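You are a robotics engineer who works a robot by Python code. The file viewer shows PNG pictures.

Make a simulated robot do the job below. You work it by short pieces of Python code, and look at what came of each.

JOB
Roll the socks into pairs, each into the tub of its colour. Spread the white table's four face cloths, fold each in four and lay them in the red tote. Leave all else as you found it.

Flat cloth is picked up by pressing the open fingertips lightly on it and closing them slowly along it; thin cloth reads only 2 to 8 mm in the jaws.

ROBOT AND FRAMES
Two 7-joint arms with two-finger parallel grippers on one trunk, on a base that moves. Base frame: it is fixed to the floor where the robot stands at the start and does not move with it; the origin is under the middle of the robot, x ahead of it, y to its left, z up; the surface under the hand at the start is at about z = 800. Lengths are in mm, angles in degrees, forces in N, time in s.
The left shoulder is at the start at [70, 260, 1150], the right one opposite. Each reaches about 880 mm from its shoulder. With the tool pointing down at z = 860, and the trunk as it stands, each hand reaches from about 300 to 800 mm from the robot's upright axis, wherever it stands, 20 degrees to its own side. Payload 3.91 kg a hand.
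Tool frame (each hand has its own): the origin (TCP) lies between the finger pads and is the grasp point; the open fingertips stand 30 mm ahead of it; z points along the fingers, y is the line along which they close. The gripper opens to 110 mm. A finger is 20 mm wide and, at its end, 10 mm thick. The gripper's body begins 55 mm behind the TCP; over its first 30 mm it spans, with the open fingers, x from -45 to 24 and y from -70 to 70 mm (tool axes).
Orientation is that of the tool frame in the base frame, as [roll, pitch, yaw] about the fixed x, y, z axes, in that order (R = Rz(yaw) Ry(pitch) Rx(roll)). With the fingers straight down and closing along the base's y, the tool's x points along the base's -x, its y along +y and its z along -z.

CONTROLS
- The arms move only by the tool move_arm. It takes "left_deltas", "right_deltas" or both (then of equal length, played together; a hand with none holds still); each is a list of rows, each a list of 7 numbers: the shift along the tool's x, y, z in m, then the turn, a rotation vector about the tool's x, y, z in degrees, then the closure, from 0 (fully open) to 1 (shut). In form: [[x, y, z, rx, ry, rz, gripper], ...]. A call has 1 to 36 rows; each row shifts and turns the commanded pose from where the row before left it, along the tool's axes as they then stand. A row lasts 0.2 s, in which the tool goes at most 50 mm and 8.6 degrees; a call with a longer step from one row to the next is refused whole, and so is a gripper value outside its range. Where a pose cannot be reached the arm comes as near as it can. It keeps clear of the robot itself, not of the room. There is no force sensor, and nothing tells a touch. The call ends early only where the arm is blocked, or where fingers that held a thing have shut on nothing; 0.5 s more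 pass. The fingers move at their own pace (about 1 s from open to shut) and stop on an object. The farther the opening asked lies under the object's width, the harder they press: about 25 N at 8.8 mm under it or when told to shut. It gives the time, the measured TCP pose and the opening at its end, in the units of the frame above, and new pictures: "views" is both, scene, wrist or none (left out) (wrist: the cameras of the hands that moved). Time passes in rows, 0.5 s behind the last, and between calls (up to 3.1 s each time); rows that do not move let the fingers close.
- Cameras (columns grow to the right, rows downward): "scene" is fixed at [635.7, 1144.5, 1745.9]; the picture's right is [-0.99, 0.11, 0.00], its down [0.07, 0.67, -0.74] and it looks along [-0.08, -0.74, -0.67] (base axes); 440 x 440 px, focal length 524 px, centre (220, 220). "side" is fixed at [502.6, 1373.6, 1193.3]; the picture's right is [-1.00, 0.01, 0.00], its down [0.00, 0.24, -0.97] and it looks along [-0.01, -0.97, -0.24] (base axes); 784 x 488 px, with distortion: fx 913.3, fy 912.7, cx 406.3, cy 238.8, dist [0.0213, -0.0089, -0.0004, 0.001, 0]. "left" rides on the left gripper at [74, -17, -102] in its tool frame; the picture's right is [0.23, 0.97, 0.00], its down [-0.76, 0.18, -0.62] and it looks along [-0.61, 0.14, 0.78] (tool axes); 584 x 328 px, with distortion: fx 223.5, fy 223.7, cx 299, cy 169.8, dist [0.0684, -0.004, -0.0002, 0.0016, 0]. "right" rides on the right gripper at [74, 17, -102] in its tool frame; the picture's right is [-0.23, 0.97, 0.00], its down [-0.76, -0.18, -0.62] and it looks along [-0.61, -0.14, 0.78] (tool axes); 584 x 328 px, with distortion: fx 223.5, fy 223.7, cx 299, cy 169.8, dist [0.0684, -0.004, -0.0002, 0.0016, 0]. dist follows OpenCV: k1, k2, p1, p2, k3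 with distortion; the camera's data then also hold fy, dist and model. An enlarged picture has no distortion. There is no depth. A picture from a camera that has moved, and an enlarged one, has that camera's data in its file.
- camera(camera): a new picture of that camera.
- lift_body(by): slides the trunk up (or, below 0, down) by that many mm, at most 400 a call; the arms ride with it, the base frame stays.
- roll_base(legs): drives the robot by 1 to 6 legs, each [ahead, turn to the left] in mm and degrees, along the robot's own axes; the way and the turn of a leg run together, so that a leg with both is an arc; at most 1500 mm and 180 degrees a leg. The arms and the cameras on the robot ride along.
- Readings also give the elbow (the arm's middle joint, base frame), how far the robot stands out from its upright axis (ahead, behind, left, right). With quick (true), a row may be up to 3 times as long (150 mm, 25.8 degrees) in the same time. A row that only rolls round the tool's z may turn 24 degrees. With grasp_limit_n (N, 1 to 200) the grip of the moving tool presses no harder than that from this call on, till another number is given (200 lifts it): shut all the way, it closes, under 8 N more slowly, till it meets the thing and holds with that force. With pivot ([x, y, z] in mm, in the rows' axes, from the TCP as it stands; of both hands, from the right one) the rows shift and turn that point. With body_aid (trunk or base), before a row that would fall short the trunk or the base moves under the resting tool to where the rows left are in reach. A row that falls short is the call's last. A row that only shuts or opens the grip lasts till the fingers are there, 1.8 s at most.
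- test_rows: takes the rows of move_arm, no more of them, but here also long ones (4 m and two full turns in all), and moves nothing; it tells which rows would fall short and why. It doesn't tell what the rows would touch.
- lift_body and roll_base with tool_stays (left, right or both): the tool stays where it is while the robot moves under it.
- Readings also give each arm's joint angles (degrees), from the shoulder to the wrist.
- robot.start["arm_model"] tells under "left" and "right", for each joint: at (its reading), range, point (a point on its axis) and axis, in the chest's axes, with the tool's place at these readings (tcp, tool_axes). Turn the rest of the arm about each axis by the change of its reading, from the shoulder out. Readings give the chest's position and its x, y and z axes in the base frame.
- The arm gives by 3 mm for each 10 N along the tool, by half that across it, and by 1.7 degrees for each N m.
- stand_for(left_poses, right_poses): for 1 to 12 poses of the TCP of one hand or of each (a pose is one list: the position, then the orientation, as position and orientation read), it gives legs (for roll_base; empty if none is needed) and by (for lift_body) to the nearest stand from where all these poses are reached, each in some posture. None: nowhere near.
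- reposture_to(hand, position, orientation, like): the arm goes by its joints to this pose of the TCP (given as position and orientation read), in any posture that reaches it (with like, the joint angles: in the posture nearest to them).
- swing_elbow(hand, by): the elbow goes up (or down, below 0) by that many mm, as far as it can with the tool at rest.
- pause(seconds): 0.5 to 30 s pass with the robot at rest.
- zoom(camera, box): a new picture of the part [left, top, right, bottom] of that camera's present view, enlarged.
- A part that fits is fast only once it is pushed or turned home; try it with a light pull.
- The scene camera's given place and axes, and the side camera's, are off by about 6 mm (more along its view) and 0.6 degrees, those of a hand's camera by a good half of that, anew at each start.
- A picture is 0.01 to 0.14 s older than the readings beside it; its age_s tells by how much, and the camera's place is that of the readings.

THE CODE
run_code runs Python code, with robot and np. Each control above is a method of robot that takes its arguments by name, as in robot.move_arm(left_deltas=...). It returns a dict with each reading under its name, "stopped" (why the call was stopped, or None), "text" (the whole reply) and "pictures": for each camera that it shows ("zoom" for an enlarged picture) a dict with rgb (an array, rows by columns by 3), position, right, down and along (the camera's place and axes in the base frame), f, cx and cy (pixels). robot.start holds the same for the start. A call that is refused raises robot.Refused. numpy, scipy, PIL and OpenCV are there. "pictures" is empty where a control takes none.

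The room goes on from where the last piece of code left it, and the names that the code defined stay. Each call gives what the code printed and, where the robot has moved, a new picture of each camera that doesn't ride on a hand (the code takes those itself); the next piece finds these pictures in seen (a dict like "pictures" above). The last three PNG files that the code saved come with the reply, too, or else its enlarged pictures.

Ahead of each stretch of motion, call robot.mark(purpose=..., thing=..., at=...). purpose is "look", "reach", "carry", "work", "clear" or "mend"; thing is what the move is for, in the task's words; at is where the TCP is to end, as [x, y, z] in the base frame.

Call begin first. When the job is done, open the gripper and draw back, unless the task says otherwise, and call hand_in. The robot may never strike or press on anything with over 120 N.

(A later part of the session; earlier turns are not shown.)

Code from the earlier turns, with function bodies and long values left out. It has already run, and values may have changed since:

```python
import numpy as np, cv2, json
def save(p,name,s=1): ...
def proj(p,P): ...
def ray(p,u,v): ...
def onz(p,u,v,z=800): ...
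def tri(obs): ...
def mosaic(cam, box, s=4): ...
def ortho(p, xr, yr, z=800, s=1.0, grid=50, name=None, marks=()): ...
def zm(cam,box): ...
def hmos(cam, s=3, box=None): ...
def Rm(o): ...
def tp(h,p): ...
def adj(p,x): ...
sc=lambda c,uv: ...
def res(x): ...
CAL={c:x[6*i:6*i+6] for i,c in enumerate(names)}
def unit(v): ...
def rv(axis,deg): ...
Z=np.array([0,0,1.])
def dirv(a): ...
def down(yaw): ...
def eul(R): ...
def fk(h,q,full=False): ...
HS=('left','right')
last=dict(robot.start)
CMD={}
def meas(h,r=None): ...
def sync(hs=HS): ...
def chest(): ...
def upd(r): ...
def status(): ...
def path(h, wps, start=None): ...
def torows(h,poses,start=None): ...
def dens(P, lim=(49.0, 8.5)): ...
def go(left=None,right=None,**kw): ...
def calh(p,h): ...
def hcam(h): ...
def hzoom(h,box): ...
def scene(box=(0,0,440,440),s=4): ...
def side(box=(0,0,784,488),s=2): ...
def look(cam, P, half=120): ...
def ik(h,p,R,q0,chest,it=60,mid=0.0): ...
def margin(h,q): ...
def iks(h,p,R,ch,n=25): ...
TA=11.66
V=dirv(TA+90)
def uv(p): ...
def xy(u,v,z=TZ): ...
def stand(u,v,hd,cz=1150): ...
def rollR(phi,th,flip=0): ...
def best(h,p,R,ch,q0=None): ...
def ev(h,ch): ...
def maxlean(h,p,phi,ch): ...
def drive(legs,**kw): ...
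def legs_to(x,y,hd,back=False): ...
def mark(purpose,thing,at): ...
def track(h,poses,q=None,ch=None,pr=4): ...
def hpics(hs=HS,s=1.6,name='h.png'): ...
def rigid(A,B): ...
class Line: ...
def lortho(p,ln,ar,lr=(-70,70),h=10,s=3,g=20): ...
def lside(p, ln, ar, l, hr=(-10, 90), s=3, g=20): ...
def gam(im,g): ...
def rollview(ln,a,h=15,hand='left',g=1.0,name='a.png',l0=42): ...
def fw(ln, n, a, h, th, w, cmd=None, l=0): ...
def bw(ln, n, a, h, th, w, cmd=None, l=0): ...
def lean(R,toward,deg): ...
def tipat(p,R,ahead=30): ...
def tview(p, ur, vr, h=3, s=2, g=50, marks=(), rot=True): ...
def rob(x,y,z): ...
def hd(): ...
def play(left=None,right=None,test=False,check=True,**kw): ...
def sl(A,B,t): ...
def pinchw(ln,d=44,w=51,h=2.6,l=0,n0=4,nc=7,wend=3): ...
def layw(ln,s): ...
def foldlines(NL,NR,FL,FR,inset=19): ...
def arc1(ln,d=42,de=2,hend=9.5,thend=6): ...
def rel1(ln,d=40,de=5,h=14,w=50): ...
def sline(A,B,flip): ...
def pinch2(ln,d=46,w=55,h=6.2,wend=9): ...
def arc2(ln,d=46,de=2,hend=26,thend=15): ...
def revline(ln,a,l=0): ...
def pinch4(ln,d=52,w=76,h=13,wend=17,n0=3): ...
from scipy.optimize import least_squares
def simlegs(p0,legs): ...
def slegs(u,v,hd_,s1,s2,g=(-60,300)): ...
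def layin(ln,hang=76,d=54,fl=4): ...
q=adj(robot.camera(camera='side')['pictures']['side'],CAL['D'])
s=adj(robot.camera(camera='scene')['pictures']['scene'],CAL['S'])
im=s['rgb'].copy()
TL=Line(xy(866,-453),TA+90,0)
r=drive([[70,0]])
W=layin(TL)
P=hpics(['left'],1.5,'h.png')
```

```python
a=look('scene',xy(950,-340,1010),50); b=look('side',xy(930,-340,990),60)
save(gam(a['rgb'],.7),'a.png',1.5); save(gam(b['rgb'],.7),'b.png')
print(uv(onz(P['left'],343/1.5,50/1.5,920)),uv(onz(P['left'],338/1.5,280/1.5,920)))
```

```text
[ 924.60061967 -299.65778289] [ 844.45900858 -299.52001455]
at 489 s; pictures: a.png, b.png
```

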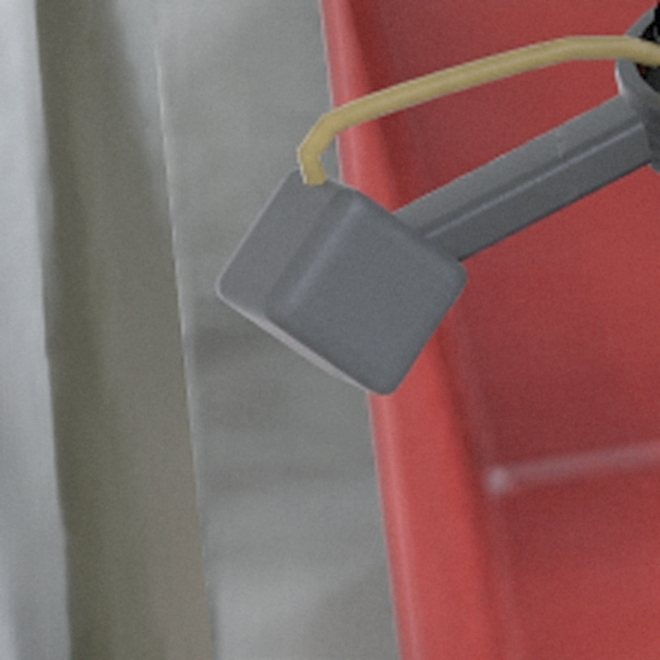

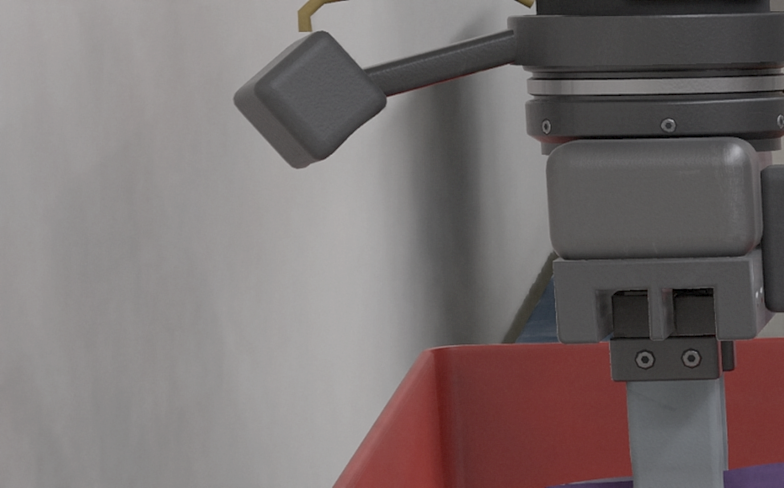

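```python
def relin(ln,d=54,fl=4,w=74):
    return [fw(ln,3,d+3,fl+20,-10,32),fw(ln,4,d+5,fl+21,-4,w),fw(ln,1,d+5,fl+21,-4,w)]
W=W[2:]+relin(TL)
go(W,None); status()
P=hpics(['left'],1.5,'h.png')
save(look('scene',xy(860,-400,850),150),'a.png',1.5)
save(gam(tview(P['left'],(770,970),(-500,-280),20,3,20),.8),'b.png')
```

```text
left [ 936.1 -248.7  851.9] err [ 0.5  0.3 -0.4] rot err 0.2 w 73.5 q [101, -7, -127, 64, -64, 25, -17]
right [ 896.8 -487.3 1060. ] err [ 1.3 -0.6 -0.8] rot err 0.2 w 11.5 q [129, 21, -119, 103, -69, 32, -12]
t 491.7 base [358.2, -408.0, 11.3] chest z 1151.2 stopped None
at 492 s; pictures: scene, side, h.png, a.png, b.png
```

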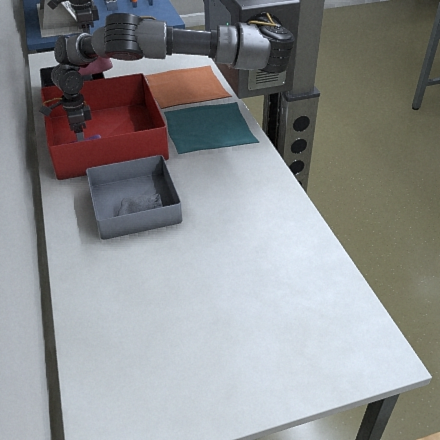

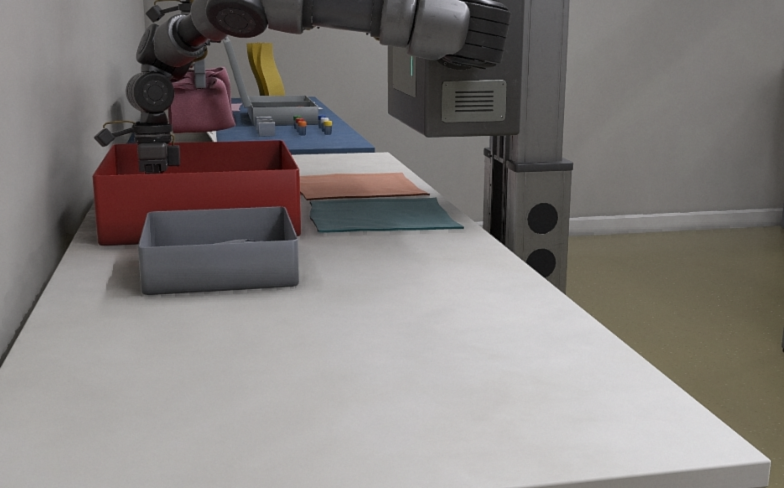

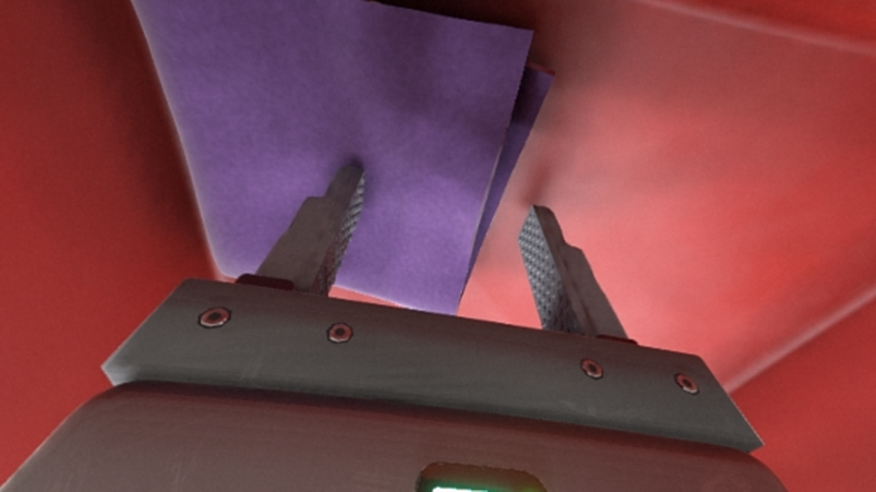

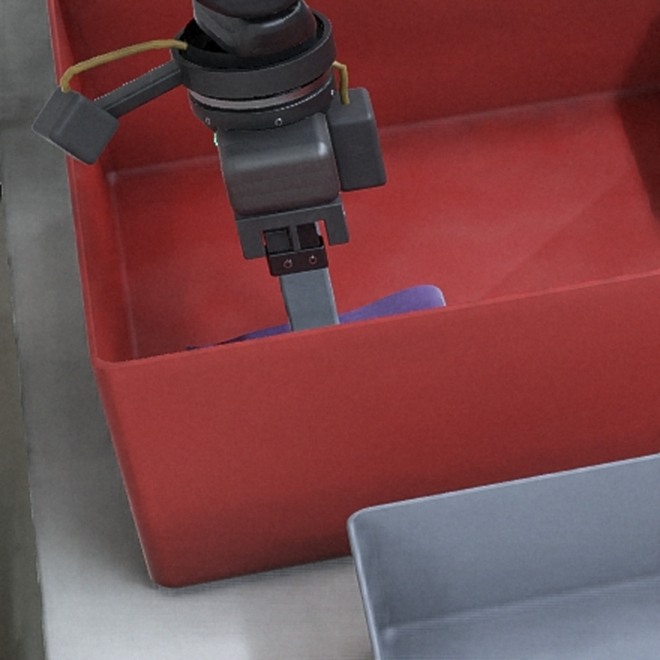

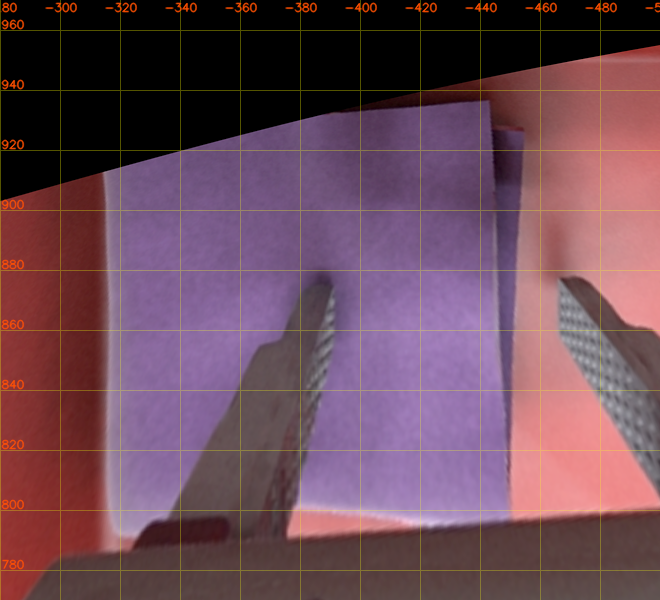

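```python
TR=Line(xy(866,-492),TA-90,180)
p,R,w=CMD['left']; R90=down(TA+90)
L=[(4,p+130*Z,None,66),(9,tipat(xy(730,-345,990),R90),R90,50)]
Wr=[TR.wp(7,118,222,-3,0),TR.wp(6,118,96,-5,0)]
mark('carry','folded pink face cloth',TR.wp(1,50,23,-14)[1])
go(L,Wr); status()
P=hpics(HS,1.5,'h.png')
save(look('scene',xy(860,-520,860),190),'a.png',1.5)
```

```text
left [ 785.1 -189.1 1019.5] err [ 0.4  1.2 -0.5] rot err 0.3 w 49.3 q [130, 16, -121, 115, -58, 27, -84]
right [ 971.5 -420.1  924.5] err [ 0.6 -0.3 -1.4] rot err 0.3 w 11.5 q [111, 4, -127, 77, -65, 27, -20]
t 497.4 base [358.2, -408.0, 11.3] chest z 1151.6 stopped None
at 497 s; pictures: scene, side, h.png, a.png
```

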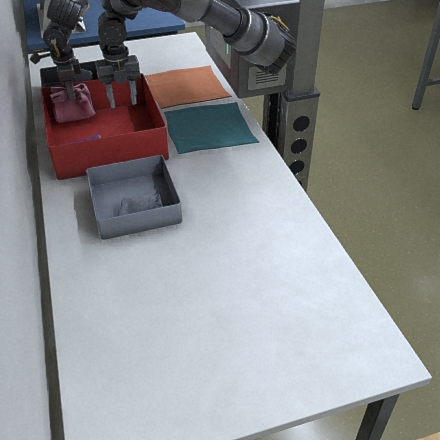

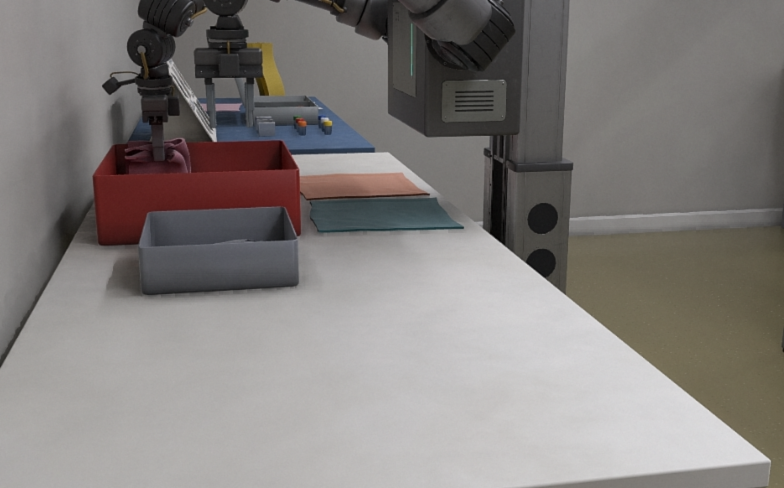

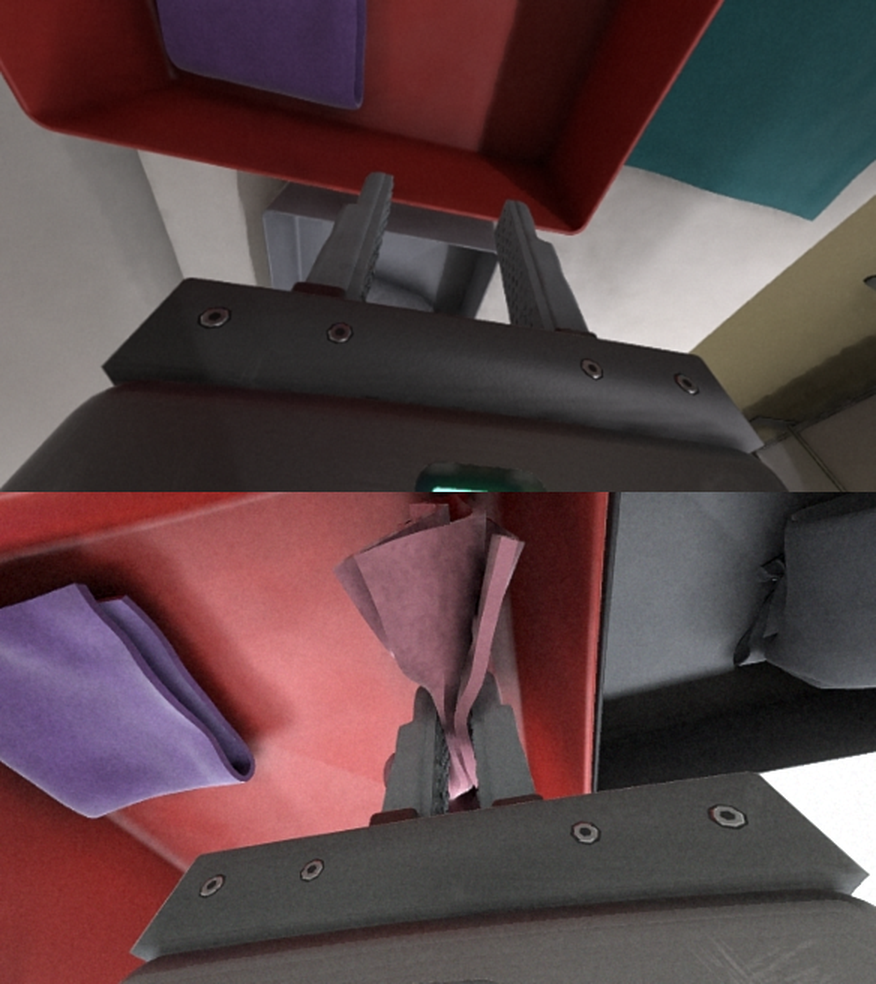

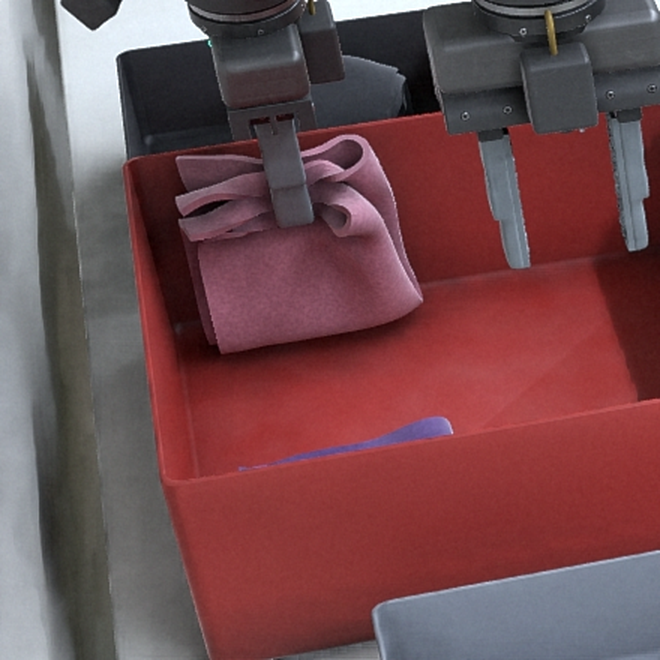

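```python
z=hzoom('right',[0,30,230,230]); save(gam(z['rgb'],.6),'a.png',1.7)
a=look('scene',xy(866,-605,880),80); save(gam(a['rgb'],.8),'b.png',1.8)
z2=hzoom('left',[90,0,270,100]); save(gam(z2['rgb'],.55),'c.png',1.5)
```

```text
at 497 s; pictures: a.png, b.png, c.png
```

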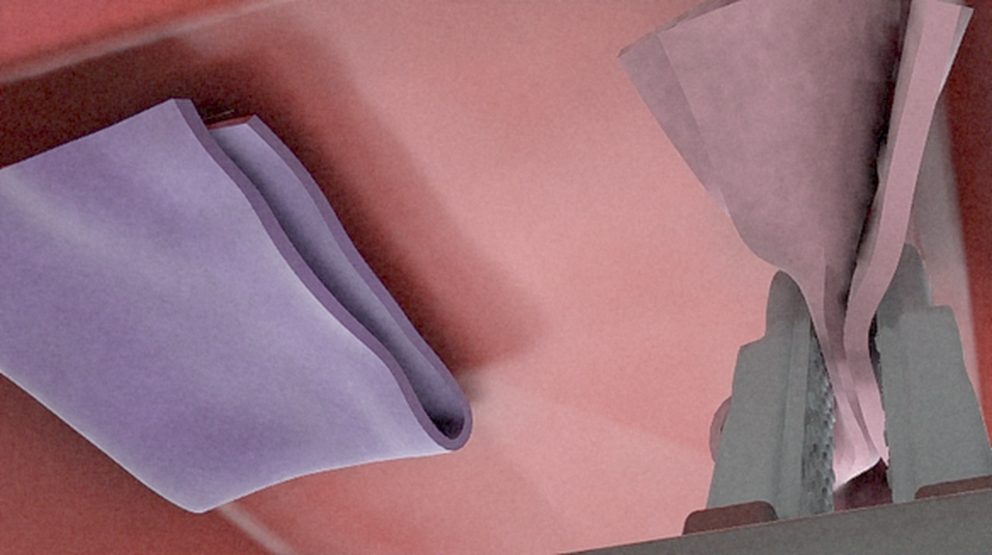

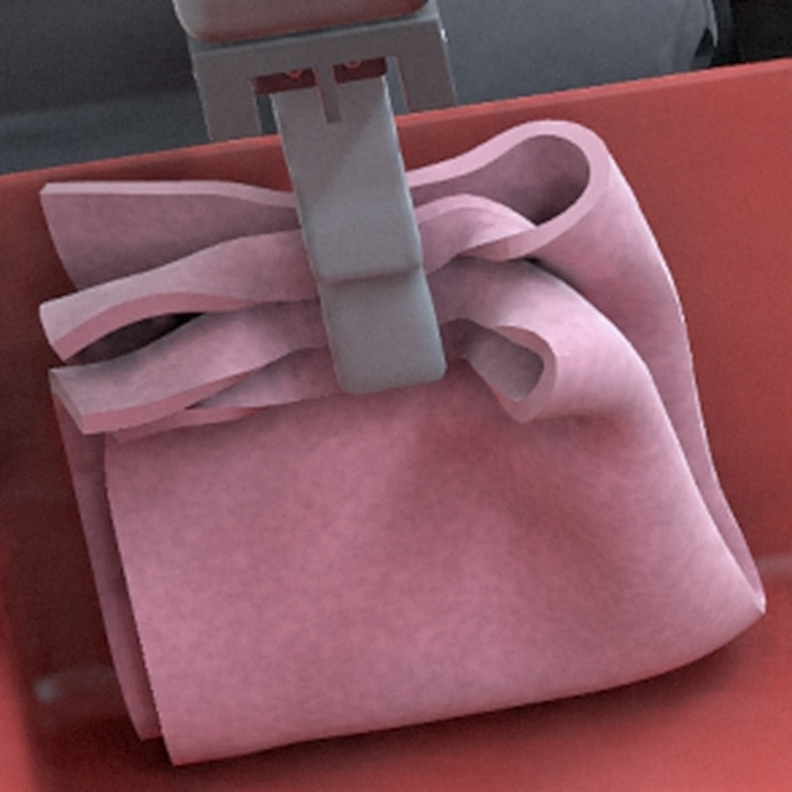

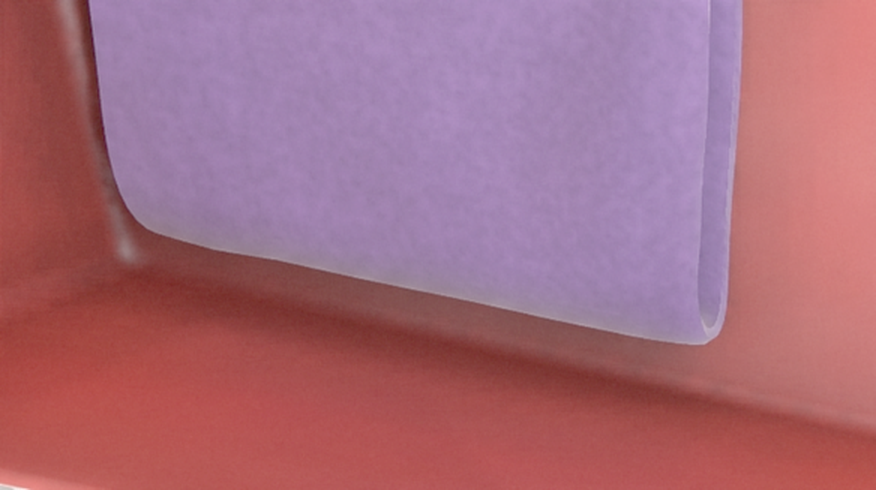

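```python
W=[(6,tipat(xy(660,-425,935),R90),R90,50)]
mark('look','folded purple face cloth',W[-1][1])
go(W,None)
P=hpics(['left'],1.5,'h.png')
c=proj(P['left'],xy(830,-420,815)); print(c)
z=hzoom('left',[int(max(c[0]-100,0)),int(max(c[1]-60,0)),int(c[0]+100),int(max(c[1]-60,0)+120)]); save(gam(z['rgb'],.55),'a.png',1.8)
```

```text
[126.80398252  41.89549233]
at 499 s; pictures: scene, side, h.png, a.png
```

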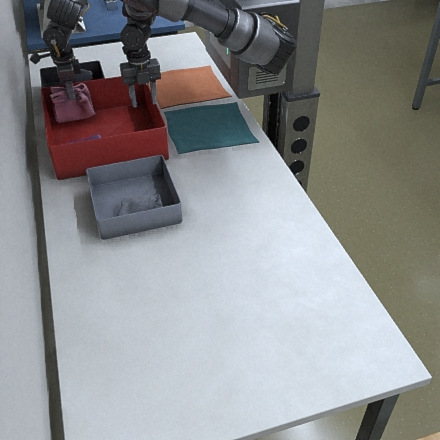

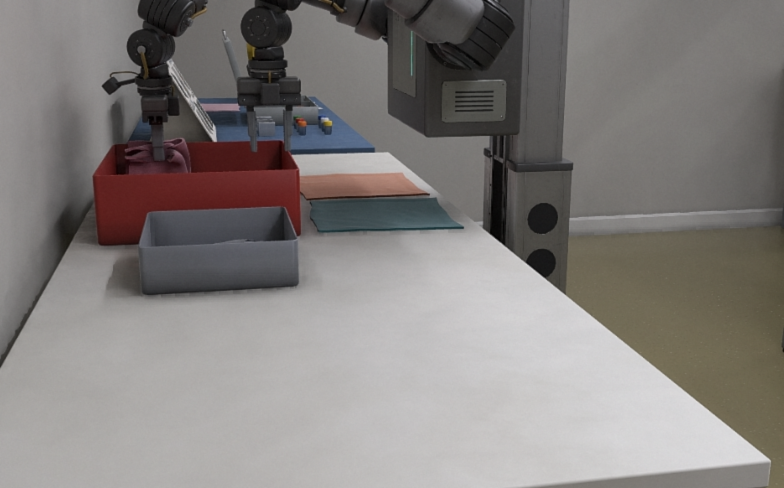

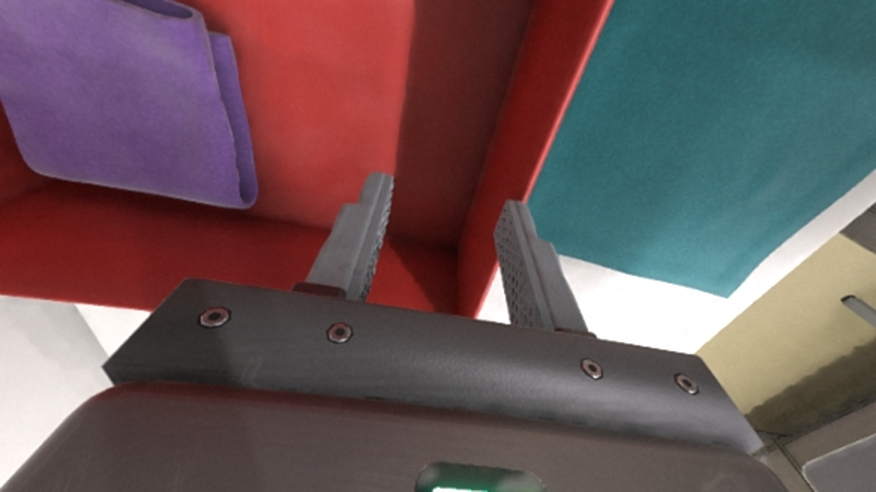

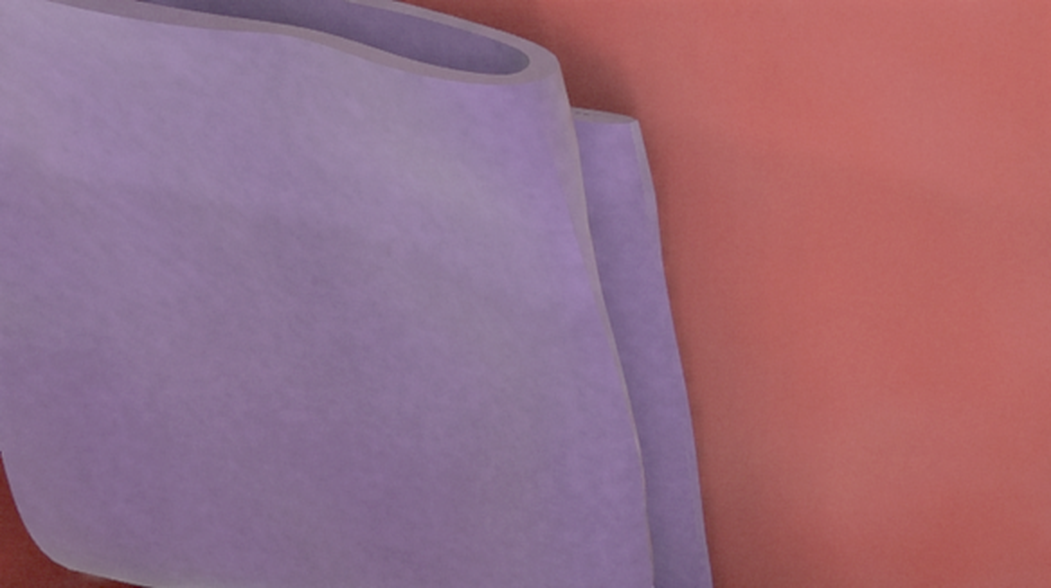

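```python
zr=hzoom('right',[0,30,230,230])
X,e=tri([(z,553/1.8,60/1.8),(zr,468/1.7,425/1.7)]); print(uv(X).round(1),X[2],e)
print(uv(onz(z,637/1.8,120/1.8,811)).round(1), uv(onz(z,575/1.8,108/1.8,811)).round(1))
print(uv(onz(P['left'],255/1.5,200/1.5,812)).round(1))
for h in (820,825,830): print(h,uv(onz(zr,250/1.7,117/1.7,h)).round(0),uv(onz(zr,178/1.7,100/1.7,h)).round(0))
z3=hzoom('right',[30,45,100,100]); save(gam(z3['rgb'],.4),'a.png',1.6)
```

```text
[ 811.2 -450.9] 825.3780464861842 [0.5402136297678735, 0.5402136297678833]
[ 805.6 -440.6] [ 817.  -440.1]
[ 806.9 -323. ]
820 [ 927. -454.] [ 936. -439.]
825 [ 927. -458.] [ 936. -444.]
830 [ 928. -462.] [ 936. -448.]
at 499 s; pictures: a.png
```

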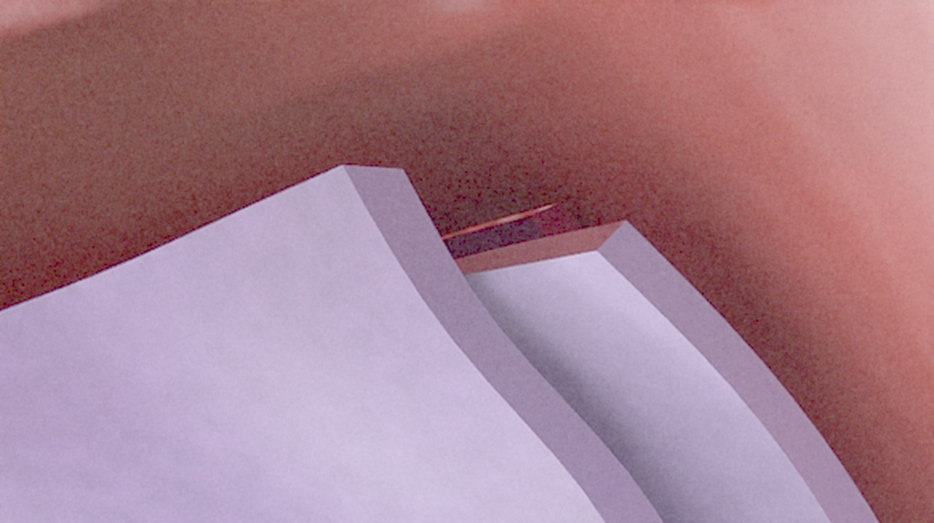

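```python
W=[TR.wp(3,92,62,-8,0),TR.wp(3,56,29,-8,0)]
mark('carry','folded pink face cloth',W[-1][1])
go(None,W); status()
a=look('scene',xy(866,-560,830),90); save(gam(a['rgb'],.8),'b.png',1.8)
P=hpics(['right'],1.5,'h.png')
```

```text
left [ 732.3 -281.5  964.8] err [ 0.   1.3 -0.2] rot err 0.3 w 49.3 q [124, 4, -115, 123, -54, 17, -64]
right [ 958.1 -358.5  857.1] err [ 0.1 -0.9 -1.6] rot err 0.4 w 11.5 q [102, -8, -129, 65, -65, 25, -18]
t 500.8 base [358.2, -408.0, 11.3] chest z 1151.3 stopped None
at 501 s; pictures: scene, side, b.png, h.png
```

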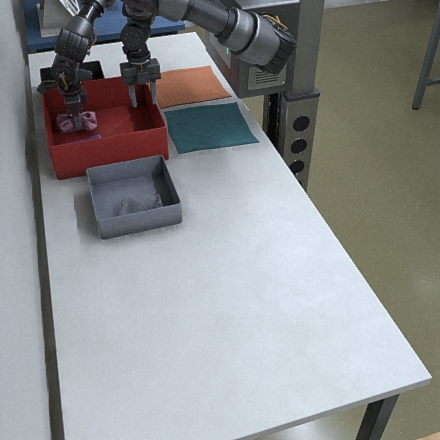

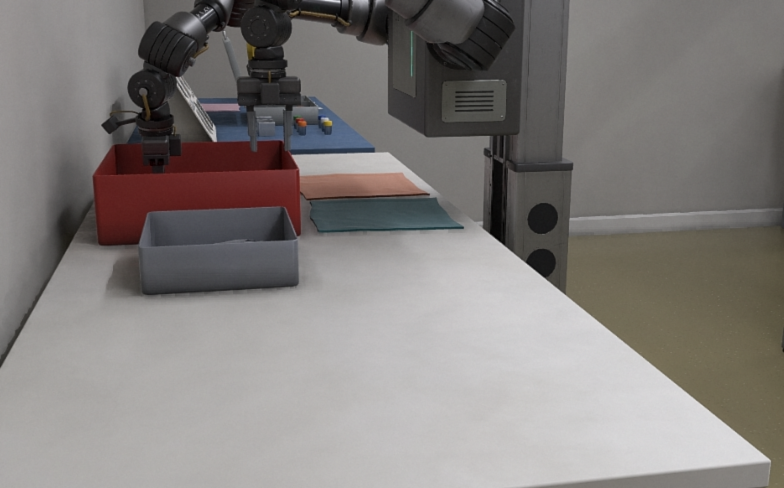

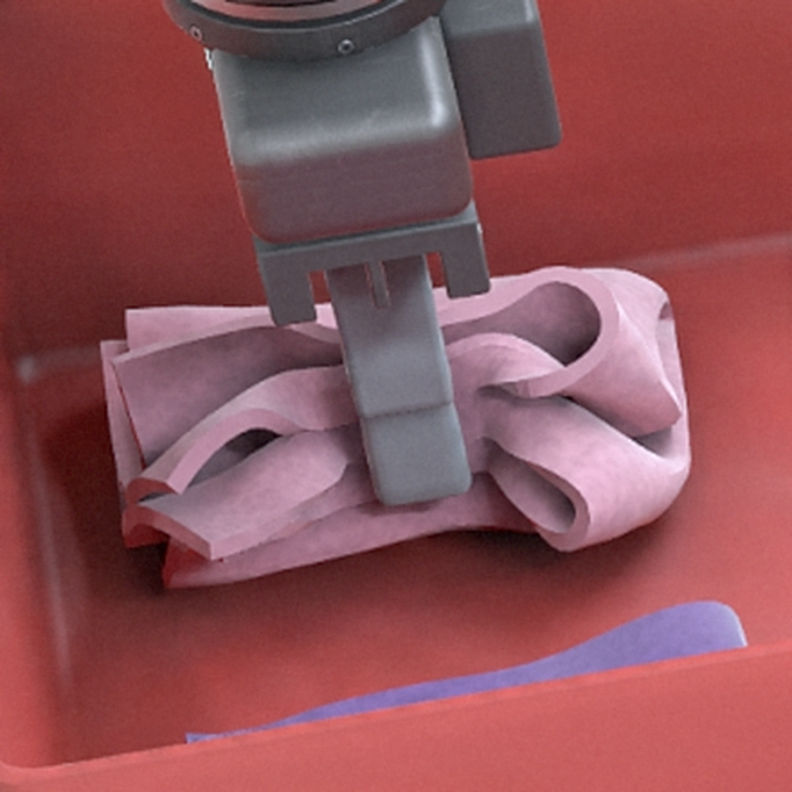

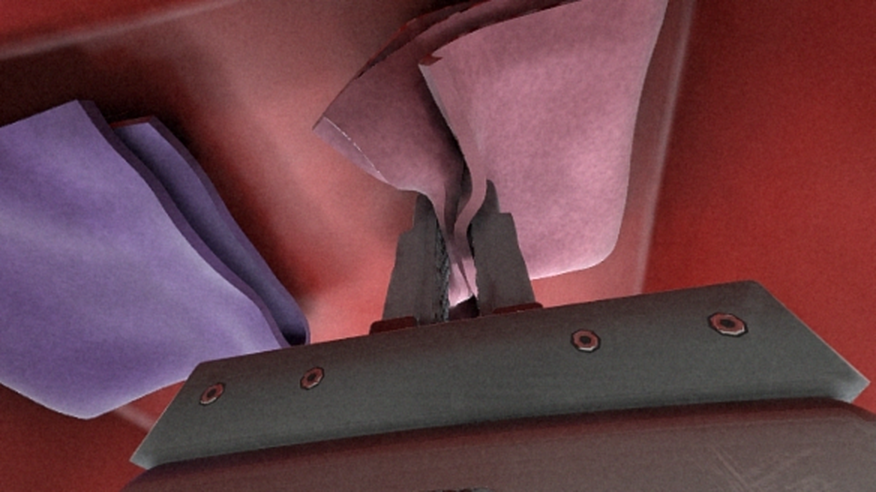

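```python
W=[fw(TR,5,63,29,-3,70),fw(TR,1,63,29,-3,70)]
go(None,W); status()
a=look('scene',xy(866,-550,820),90); save(gam(a['rgb'],.8),'b.png',1.8)
P=hpics(['right'],1.5,'h.png')
```

```text
left [ 732.3 -281.5  964.8] err [ 0.   1.3 -0.2] rot err 0.3 w 49.3 q [124, 4, -115, 123, -54, 17, -64]
right [ 953.  -334.   855.4] err [ 0.1 -1.2 -1.7] rot err 0.2 w 69.6 q [101, -7, -126, 64, -63, 25, -17]
t 502.4 base [358.2, -408.0, 11.3] chest z 1151.3 stopped None
at 502 s; pictures: scene, side, b.png, h.png
```

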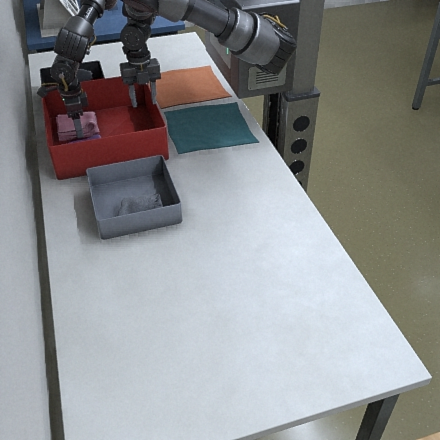

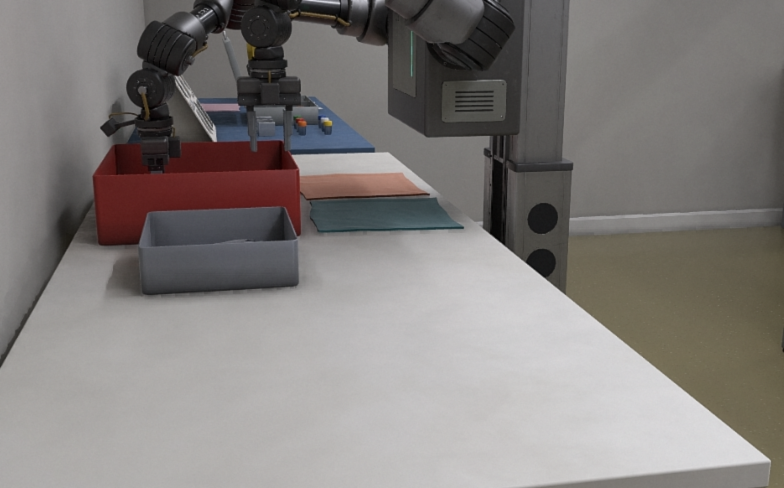

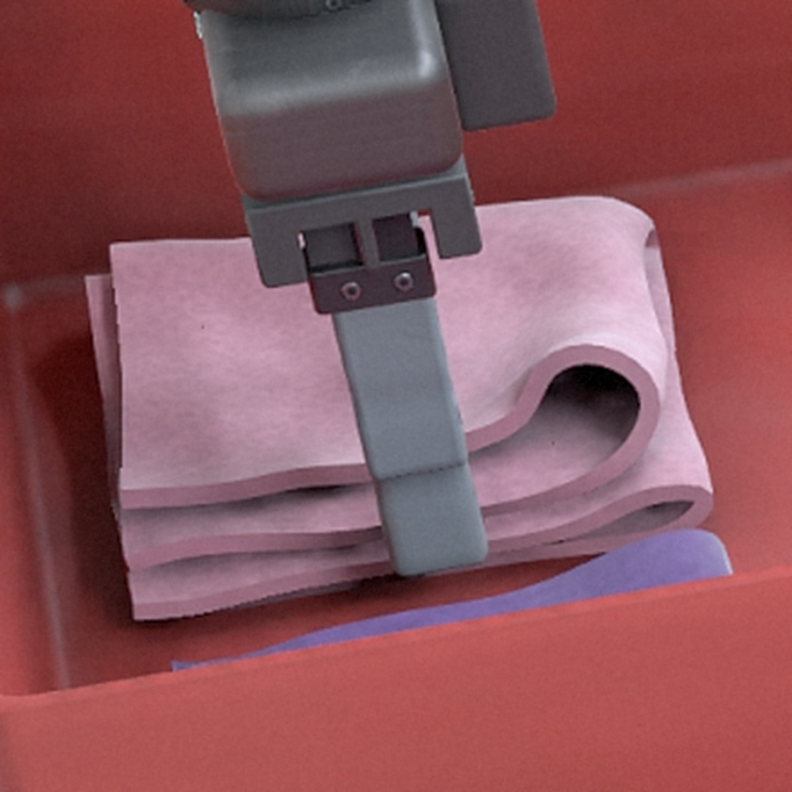

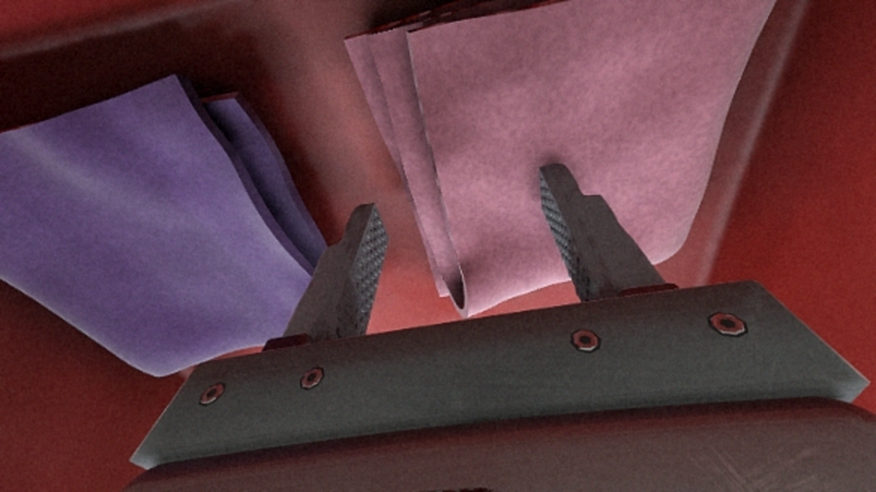

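```python
a=look('scene',xy(450,-590,800),300); save(tview(a,(280,640),(-900,-270),3,1.6,20),'a.png')
def fold1poses(ln,d=40):
    return [fw(ln,1,d,30,-3,48),fw(ln,1,d,2.6,-3,48),fw(ln,1,d,2.6,-6,3),ln.wp(1,ln.L/2,78,0),ln.wp(1,ln.L-d,15,0),bw(ln,1,ln.L-d-2,14,-12,48)]
FT=foldlines((322,-301),(312,-560),(588,-316),(578,-572)); FO=foldlines((325,-603),(318,-865),(585,-603),(580,-865))
for bu in (-40,-55,-70):
  for bv in (-570,-585,-600):
    ch=stand(bu,bv,TA); out=[]
    for F in (FT,FO):
        for h in HS:
            out.append([int(best(h,w[1],w[2],ch)[0]) for w in fold1poses(F[h])])
    print(bu,bv,[min(o) for o in out], out if bu==-55 and bv==-585 else '')
```

```text
-40 -570 [5, 12, 5, 4] 
-40 -585 [5, 9, 8, 4] 
-40 -600 [5, 6, 10, 4] 
-55 -570 [8, 10, 2, 8] 
-55 -585 [8, 7, 5, 8] [[8, 10, 13, 14, 17, 20], [12, 11, 11, 14, 7, 11], [13, 13, 13, 14, 5, 10], [8, 10, 12, 14, 17, 19]]
-55 -600 [8, 4, 8, 8] 
-70 -570 [11, 7, -4, 11] 
-70 -585 [11, 4, 2, 11] 
-70 -600 [11, 1, 5, 11]
at 502 s; pictures: a.png
```

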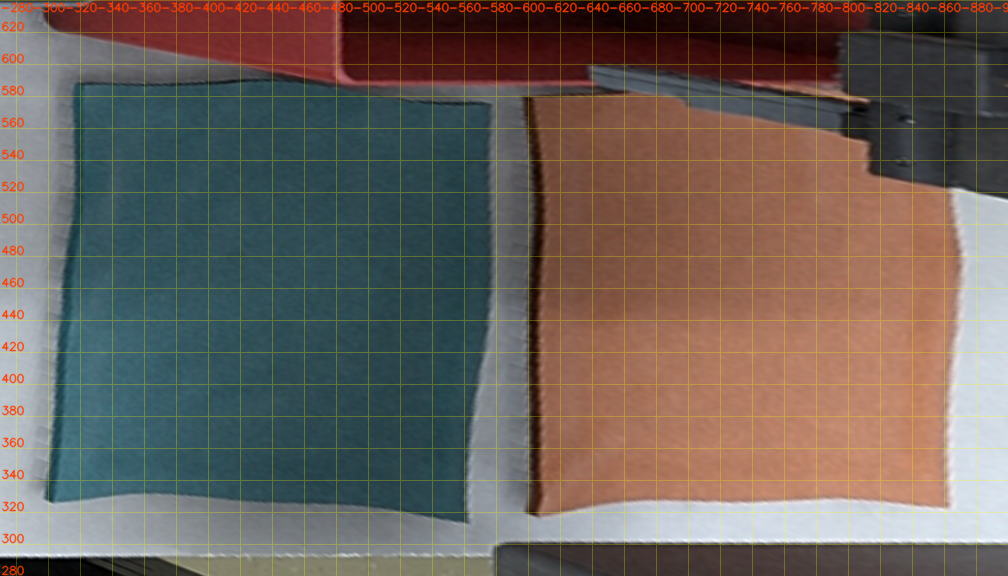

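```python
R270=down(TA+270); p,R,w=CMD['right']
L=[(2,CMD['left'][0]+22*Z+15*V,None,50),(11,tipat(rob(410,262,965),R90),R90,50)]
Wr=[(4,p+125*Z,None,64),(9,tipat(rob(410,40,965),R270),R270,50)]
mark('clear','folded pink face cloth',Wr[-1][1])
go(L,Wr); status()
a=look('scene',xy(866,-520,820),120); save(gam(a['rgb'],.8),'b.png',1.8)
P=hpics(HS,1.5,'h.png')
p0=[*uv(last['robot x, y, heading']),last['robot x, y, heading'][2]-TA]
mk=lambda z:[[z[1],z[0]],[z[1],-p0[2]-z[0]]]
z=least_squares(lambda z:simlegs(p0,mk(z))[:2]-[-50,-588],(40,-170)).x; legs=mk(z); print(legs)
```

```text
left [709.9 -68.7 995.3] err [1.  2.  0.3] rot err 0.3 w 49.3 q [132, 37, -126, 131, -63, 19, -92]
right [ 753.1 -288.4  993.5] err [ 0.7  0.  -1.5] rot err 0.3 w 51.8 q [125, -8, -111, 105, -56, 27, -66]
t 507.3 base [358.2, -408.0, 11.3] chest z 1151.5 stopped None
[[np.float64(-172.98037876362062), np.float64(40.58954398979934)], [np.float64(-172.98037876362062), np.float64(-40.22954398979934)]]
at 507 s; pictures: scene, side, b.png, h.png
```

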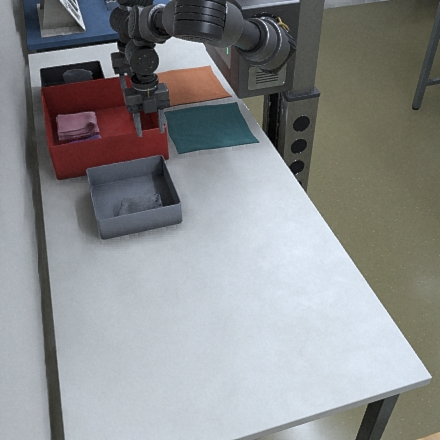

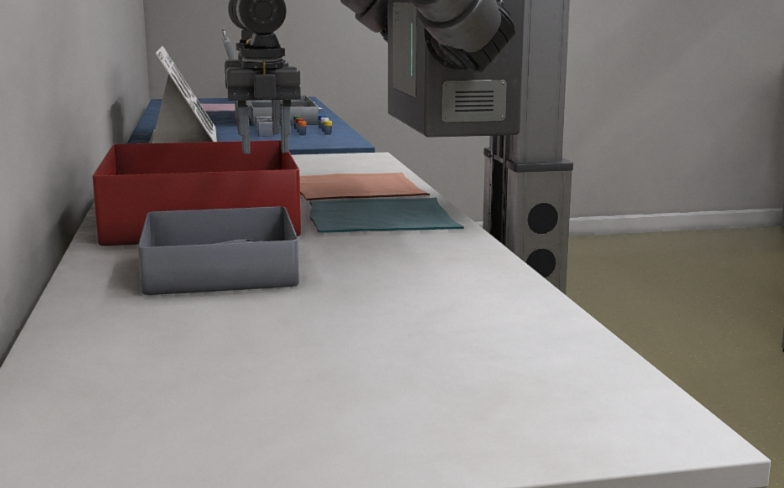

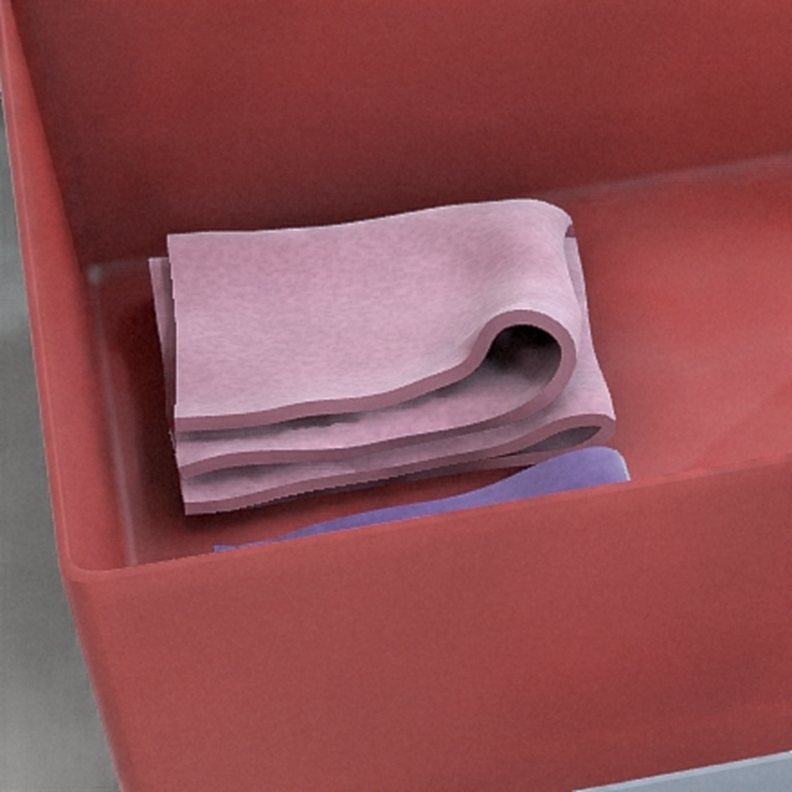

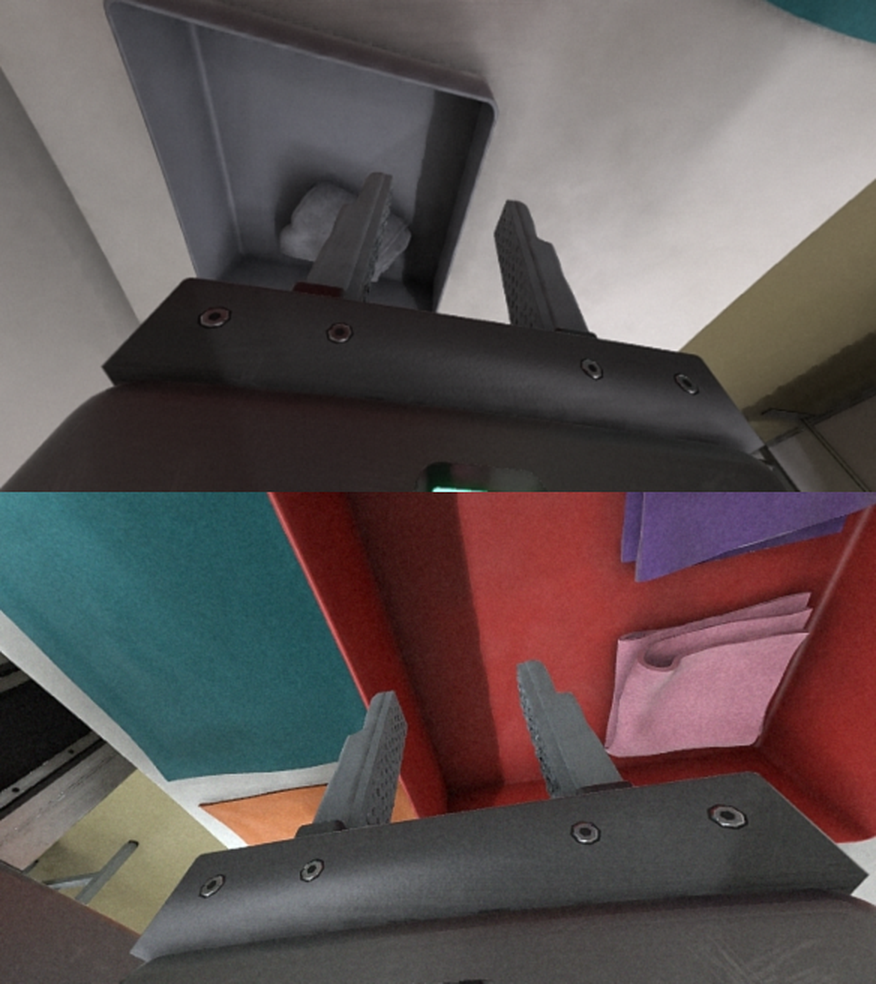

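```python
a=look('scene',xy(905,-500,812),40); save(gam(a['rgb'],.5),'a.png',1.8)
z=hzoom('right',[470,50,570,130]); save(gam(z['rgb'],.55),'b.png',1.5)
mark('reach','teal face cloth',xy(345,-435,995))
r=drive(legs); print(r['stopped'],uv(last['robot x, y, heading']),last['robot x, y, heading'][2]-TA)
P=hpics(HS,1.5,'h.png')
```

```text
None [ -46.70132696 -591.46691882] -0.16000000000000014
at 512 s; pictures: scene, side, a.png, b.png, h.png
```

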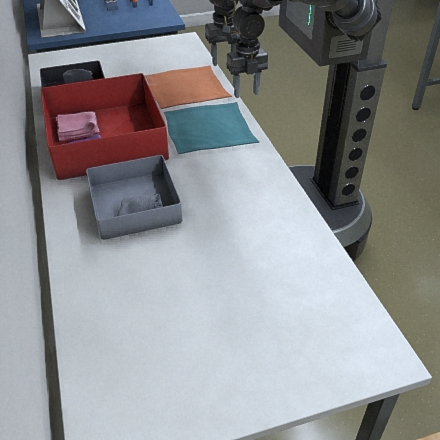

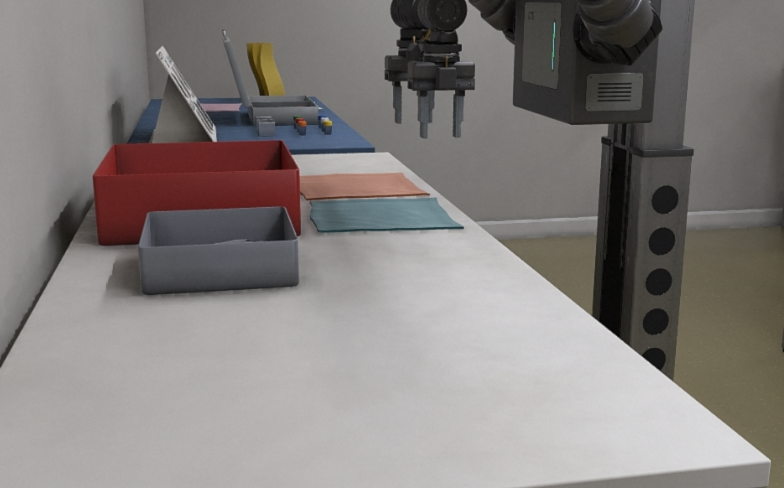

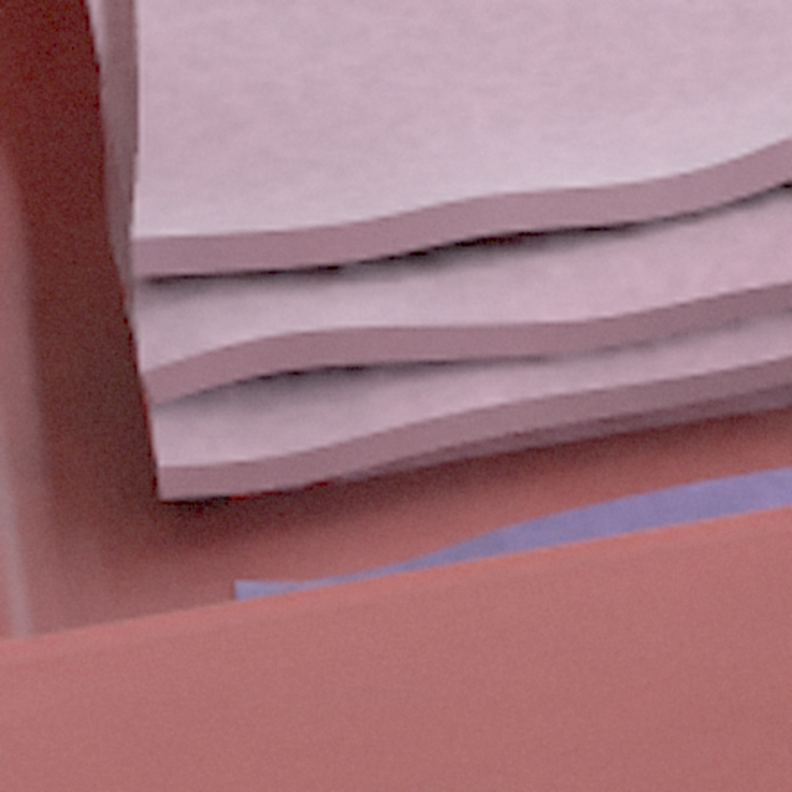

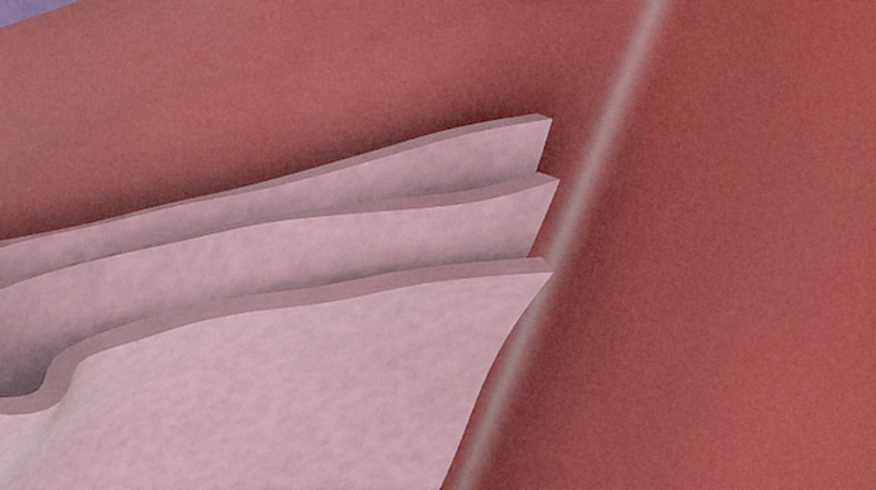

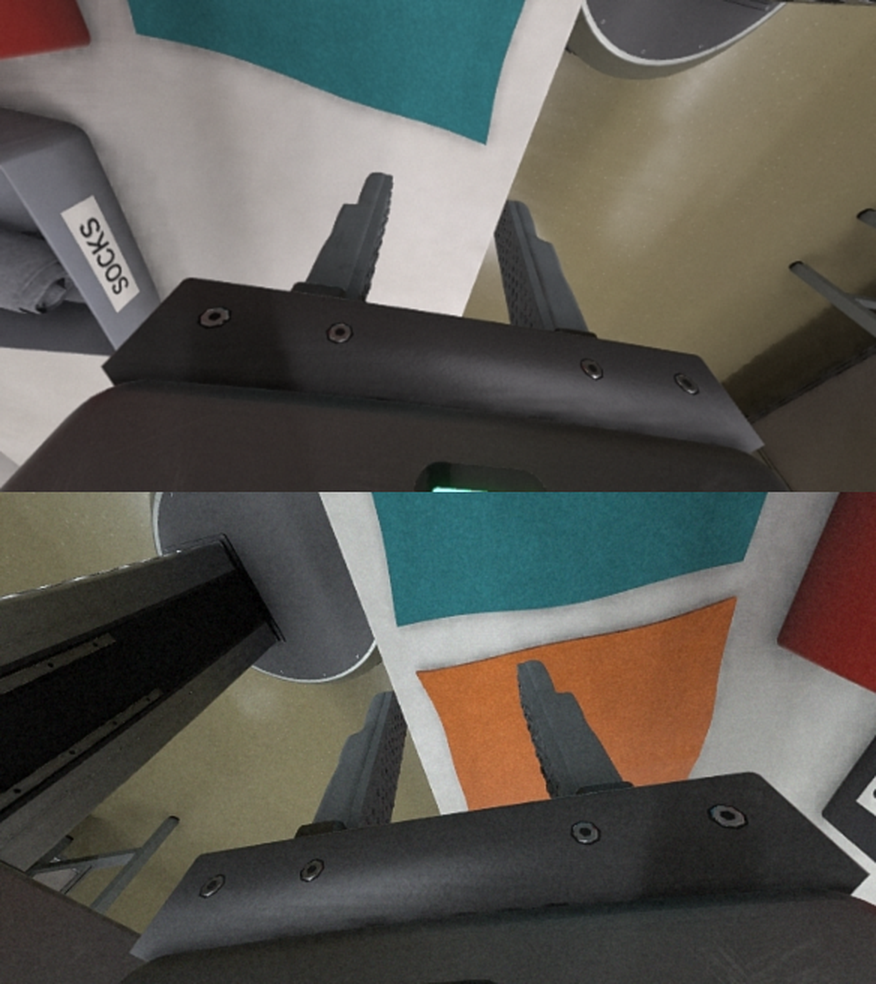

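```python
f=lambda h,x,y,z=804:uv(onz(P[h],x/1.5,(y-(492 if h=='right' else 0))/1.5,z)).round(1)
print('teal NL',f('left',486,143),'FL',f('left',135,34),'NR',f('right',397,626),'FR',f('right',745,562))
print('orange NL',f('right',417,672),'FL',f('right',736,597))
print('tote foot',f('right',777,642,800),f('left',90,42,800))
a=look('scene',xy(450,-590,800),300); save(tview(a,(280,640),(-900,-270),3,1.6,20),'a.png')
```

```text
teal NL [ 328.3 -302.4] FL [ 592.7 -316.8] NR [ 312.4 -562.1] FR [ 576.2 -580.4]
orange NL [ 316.8 -606.4] FL [ 577.8 -605.2]
tote foot [ 623.4 -655.6] [ 627.1 -302. ]
at 512 s; pictures: a.png
```

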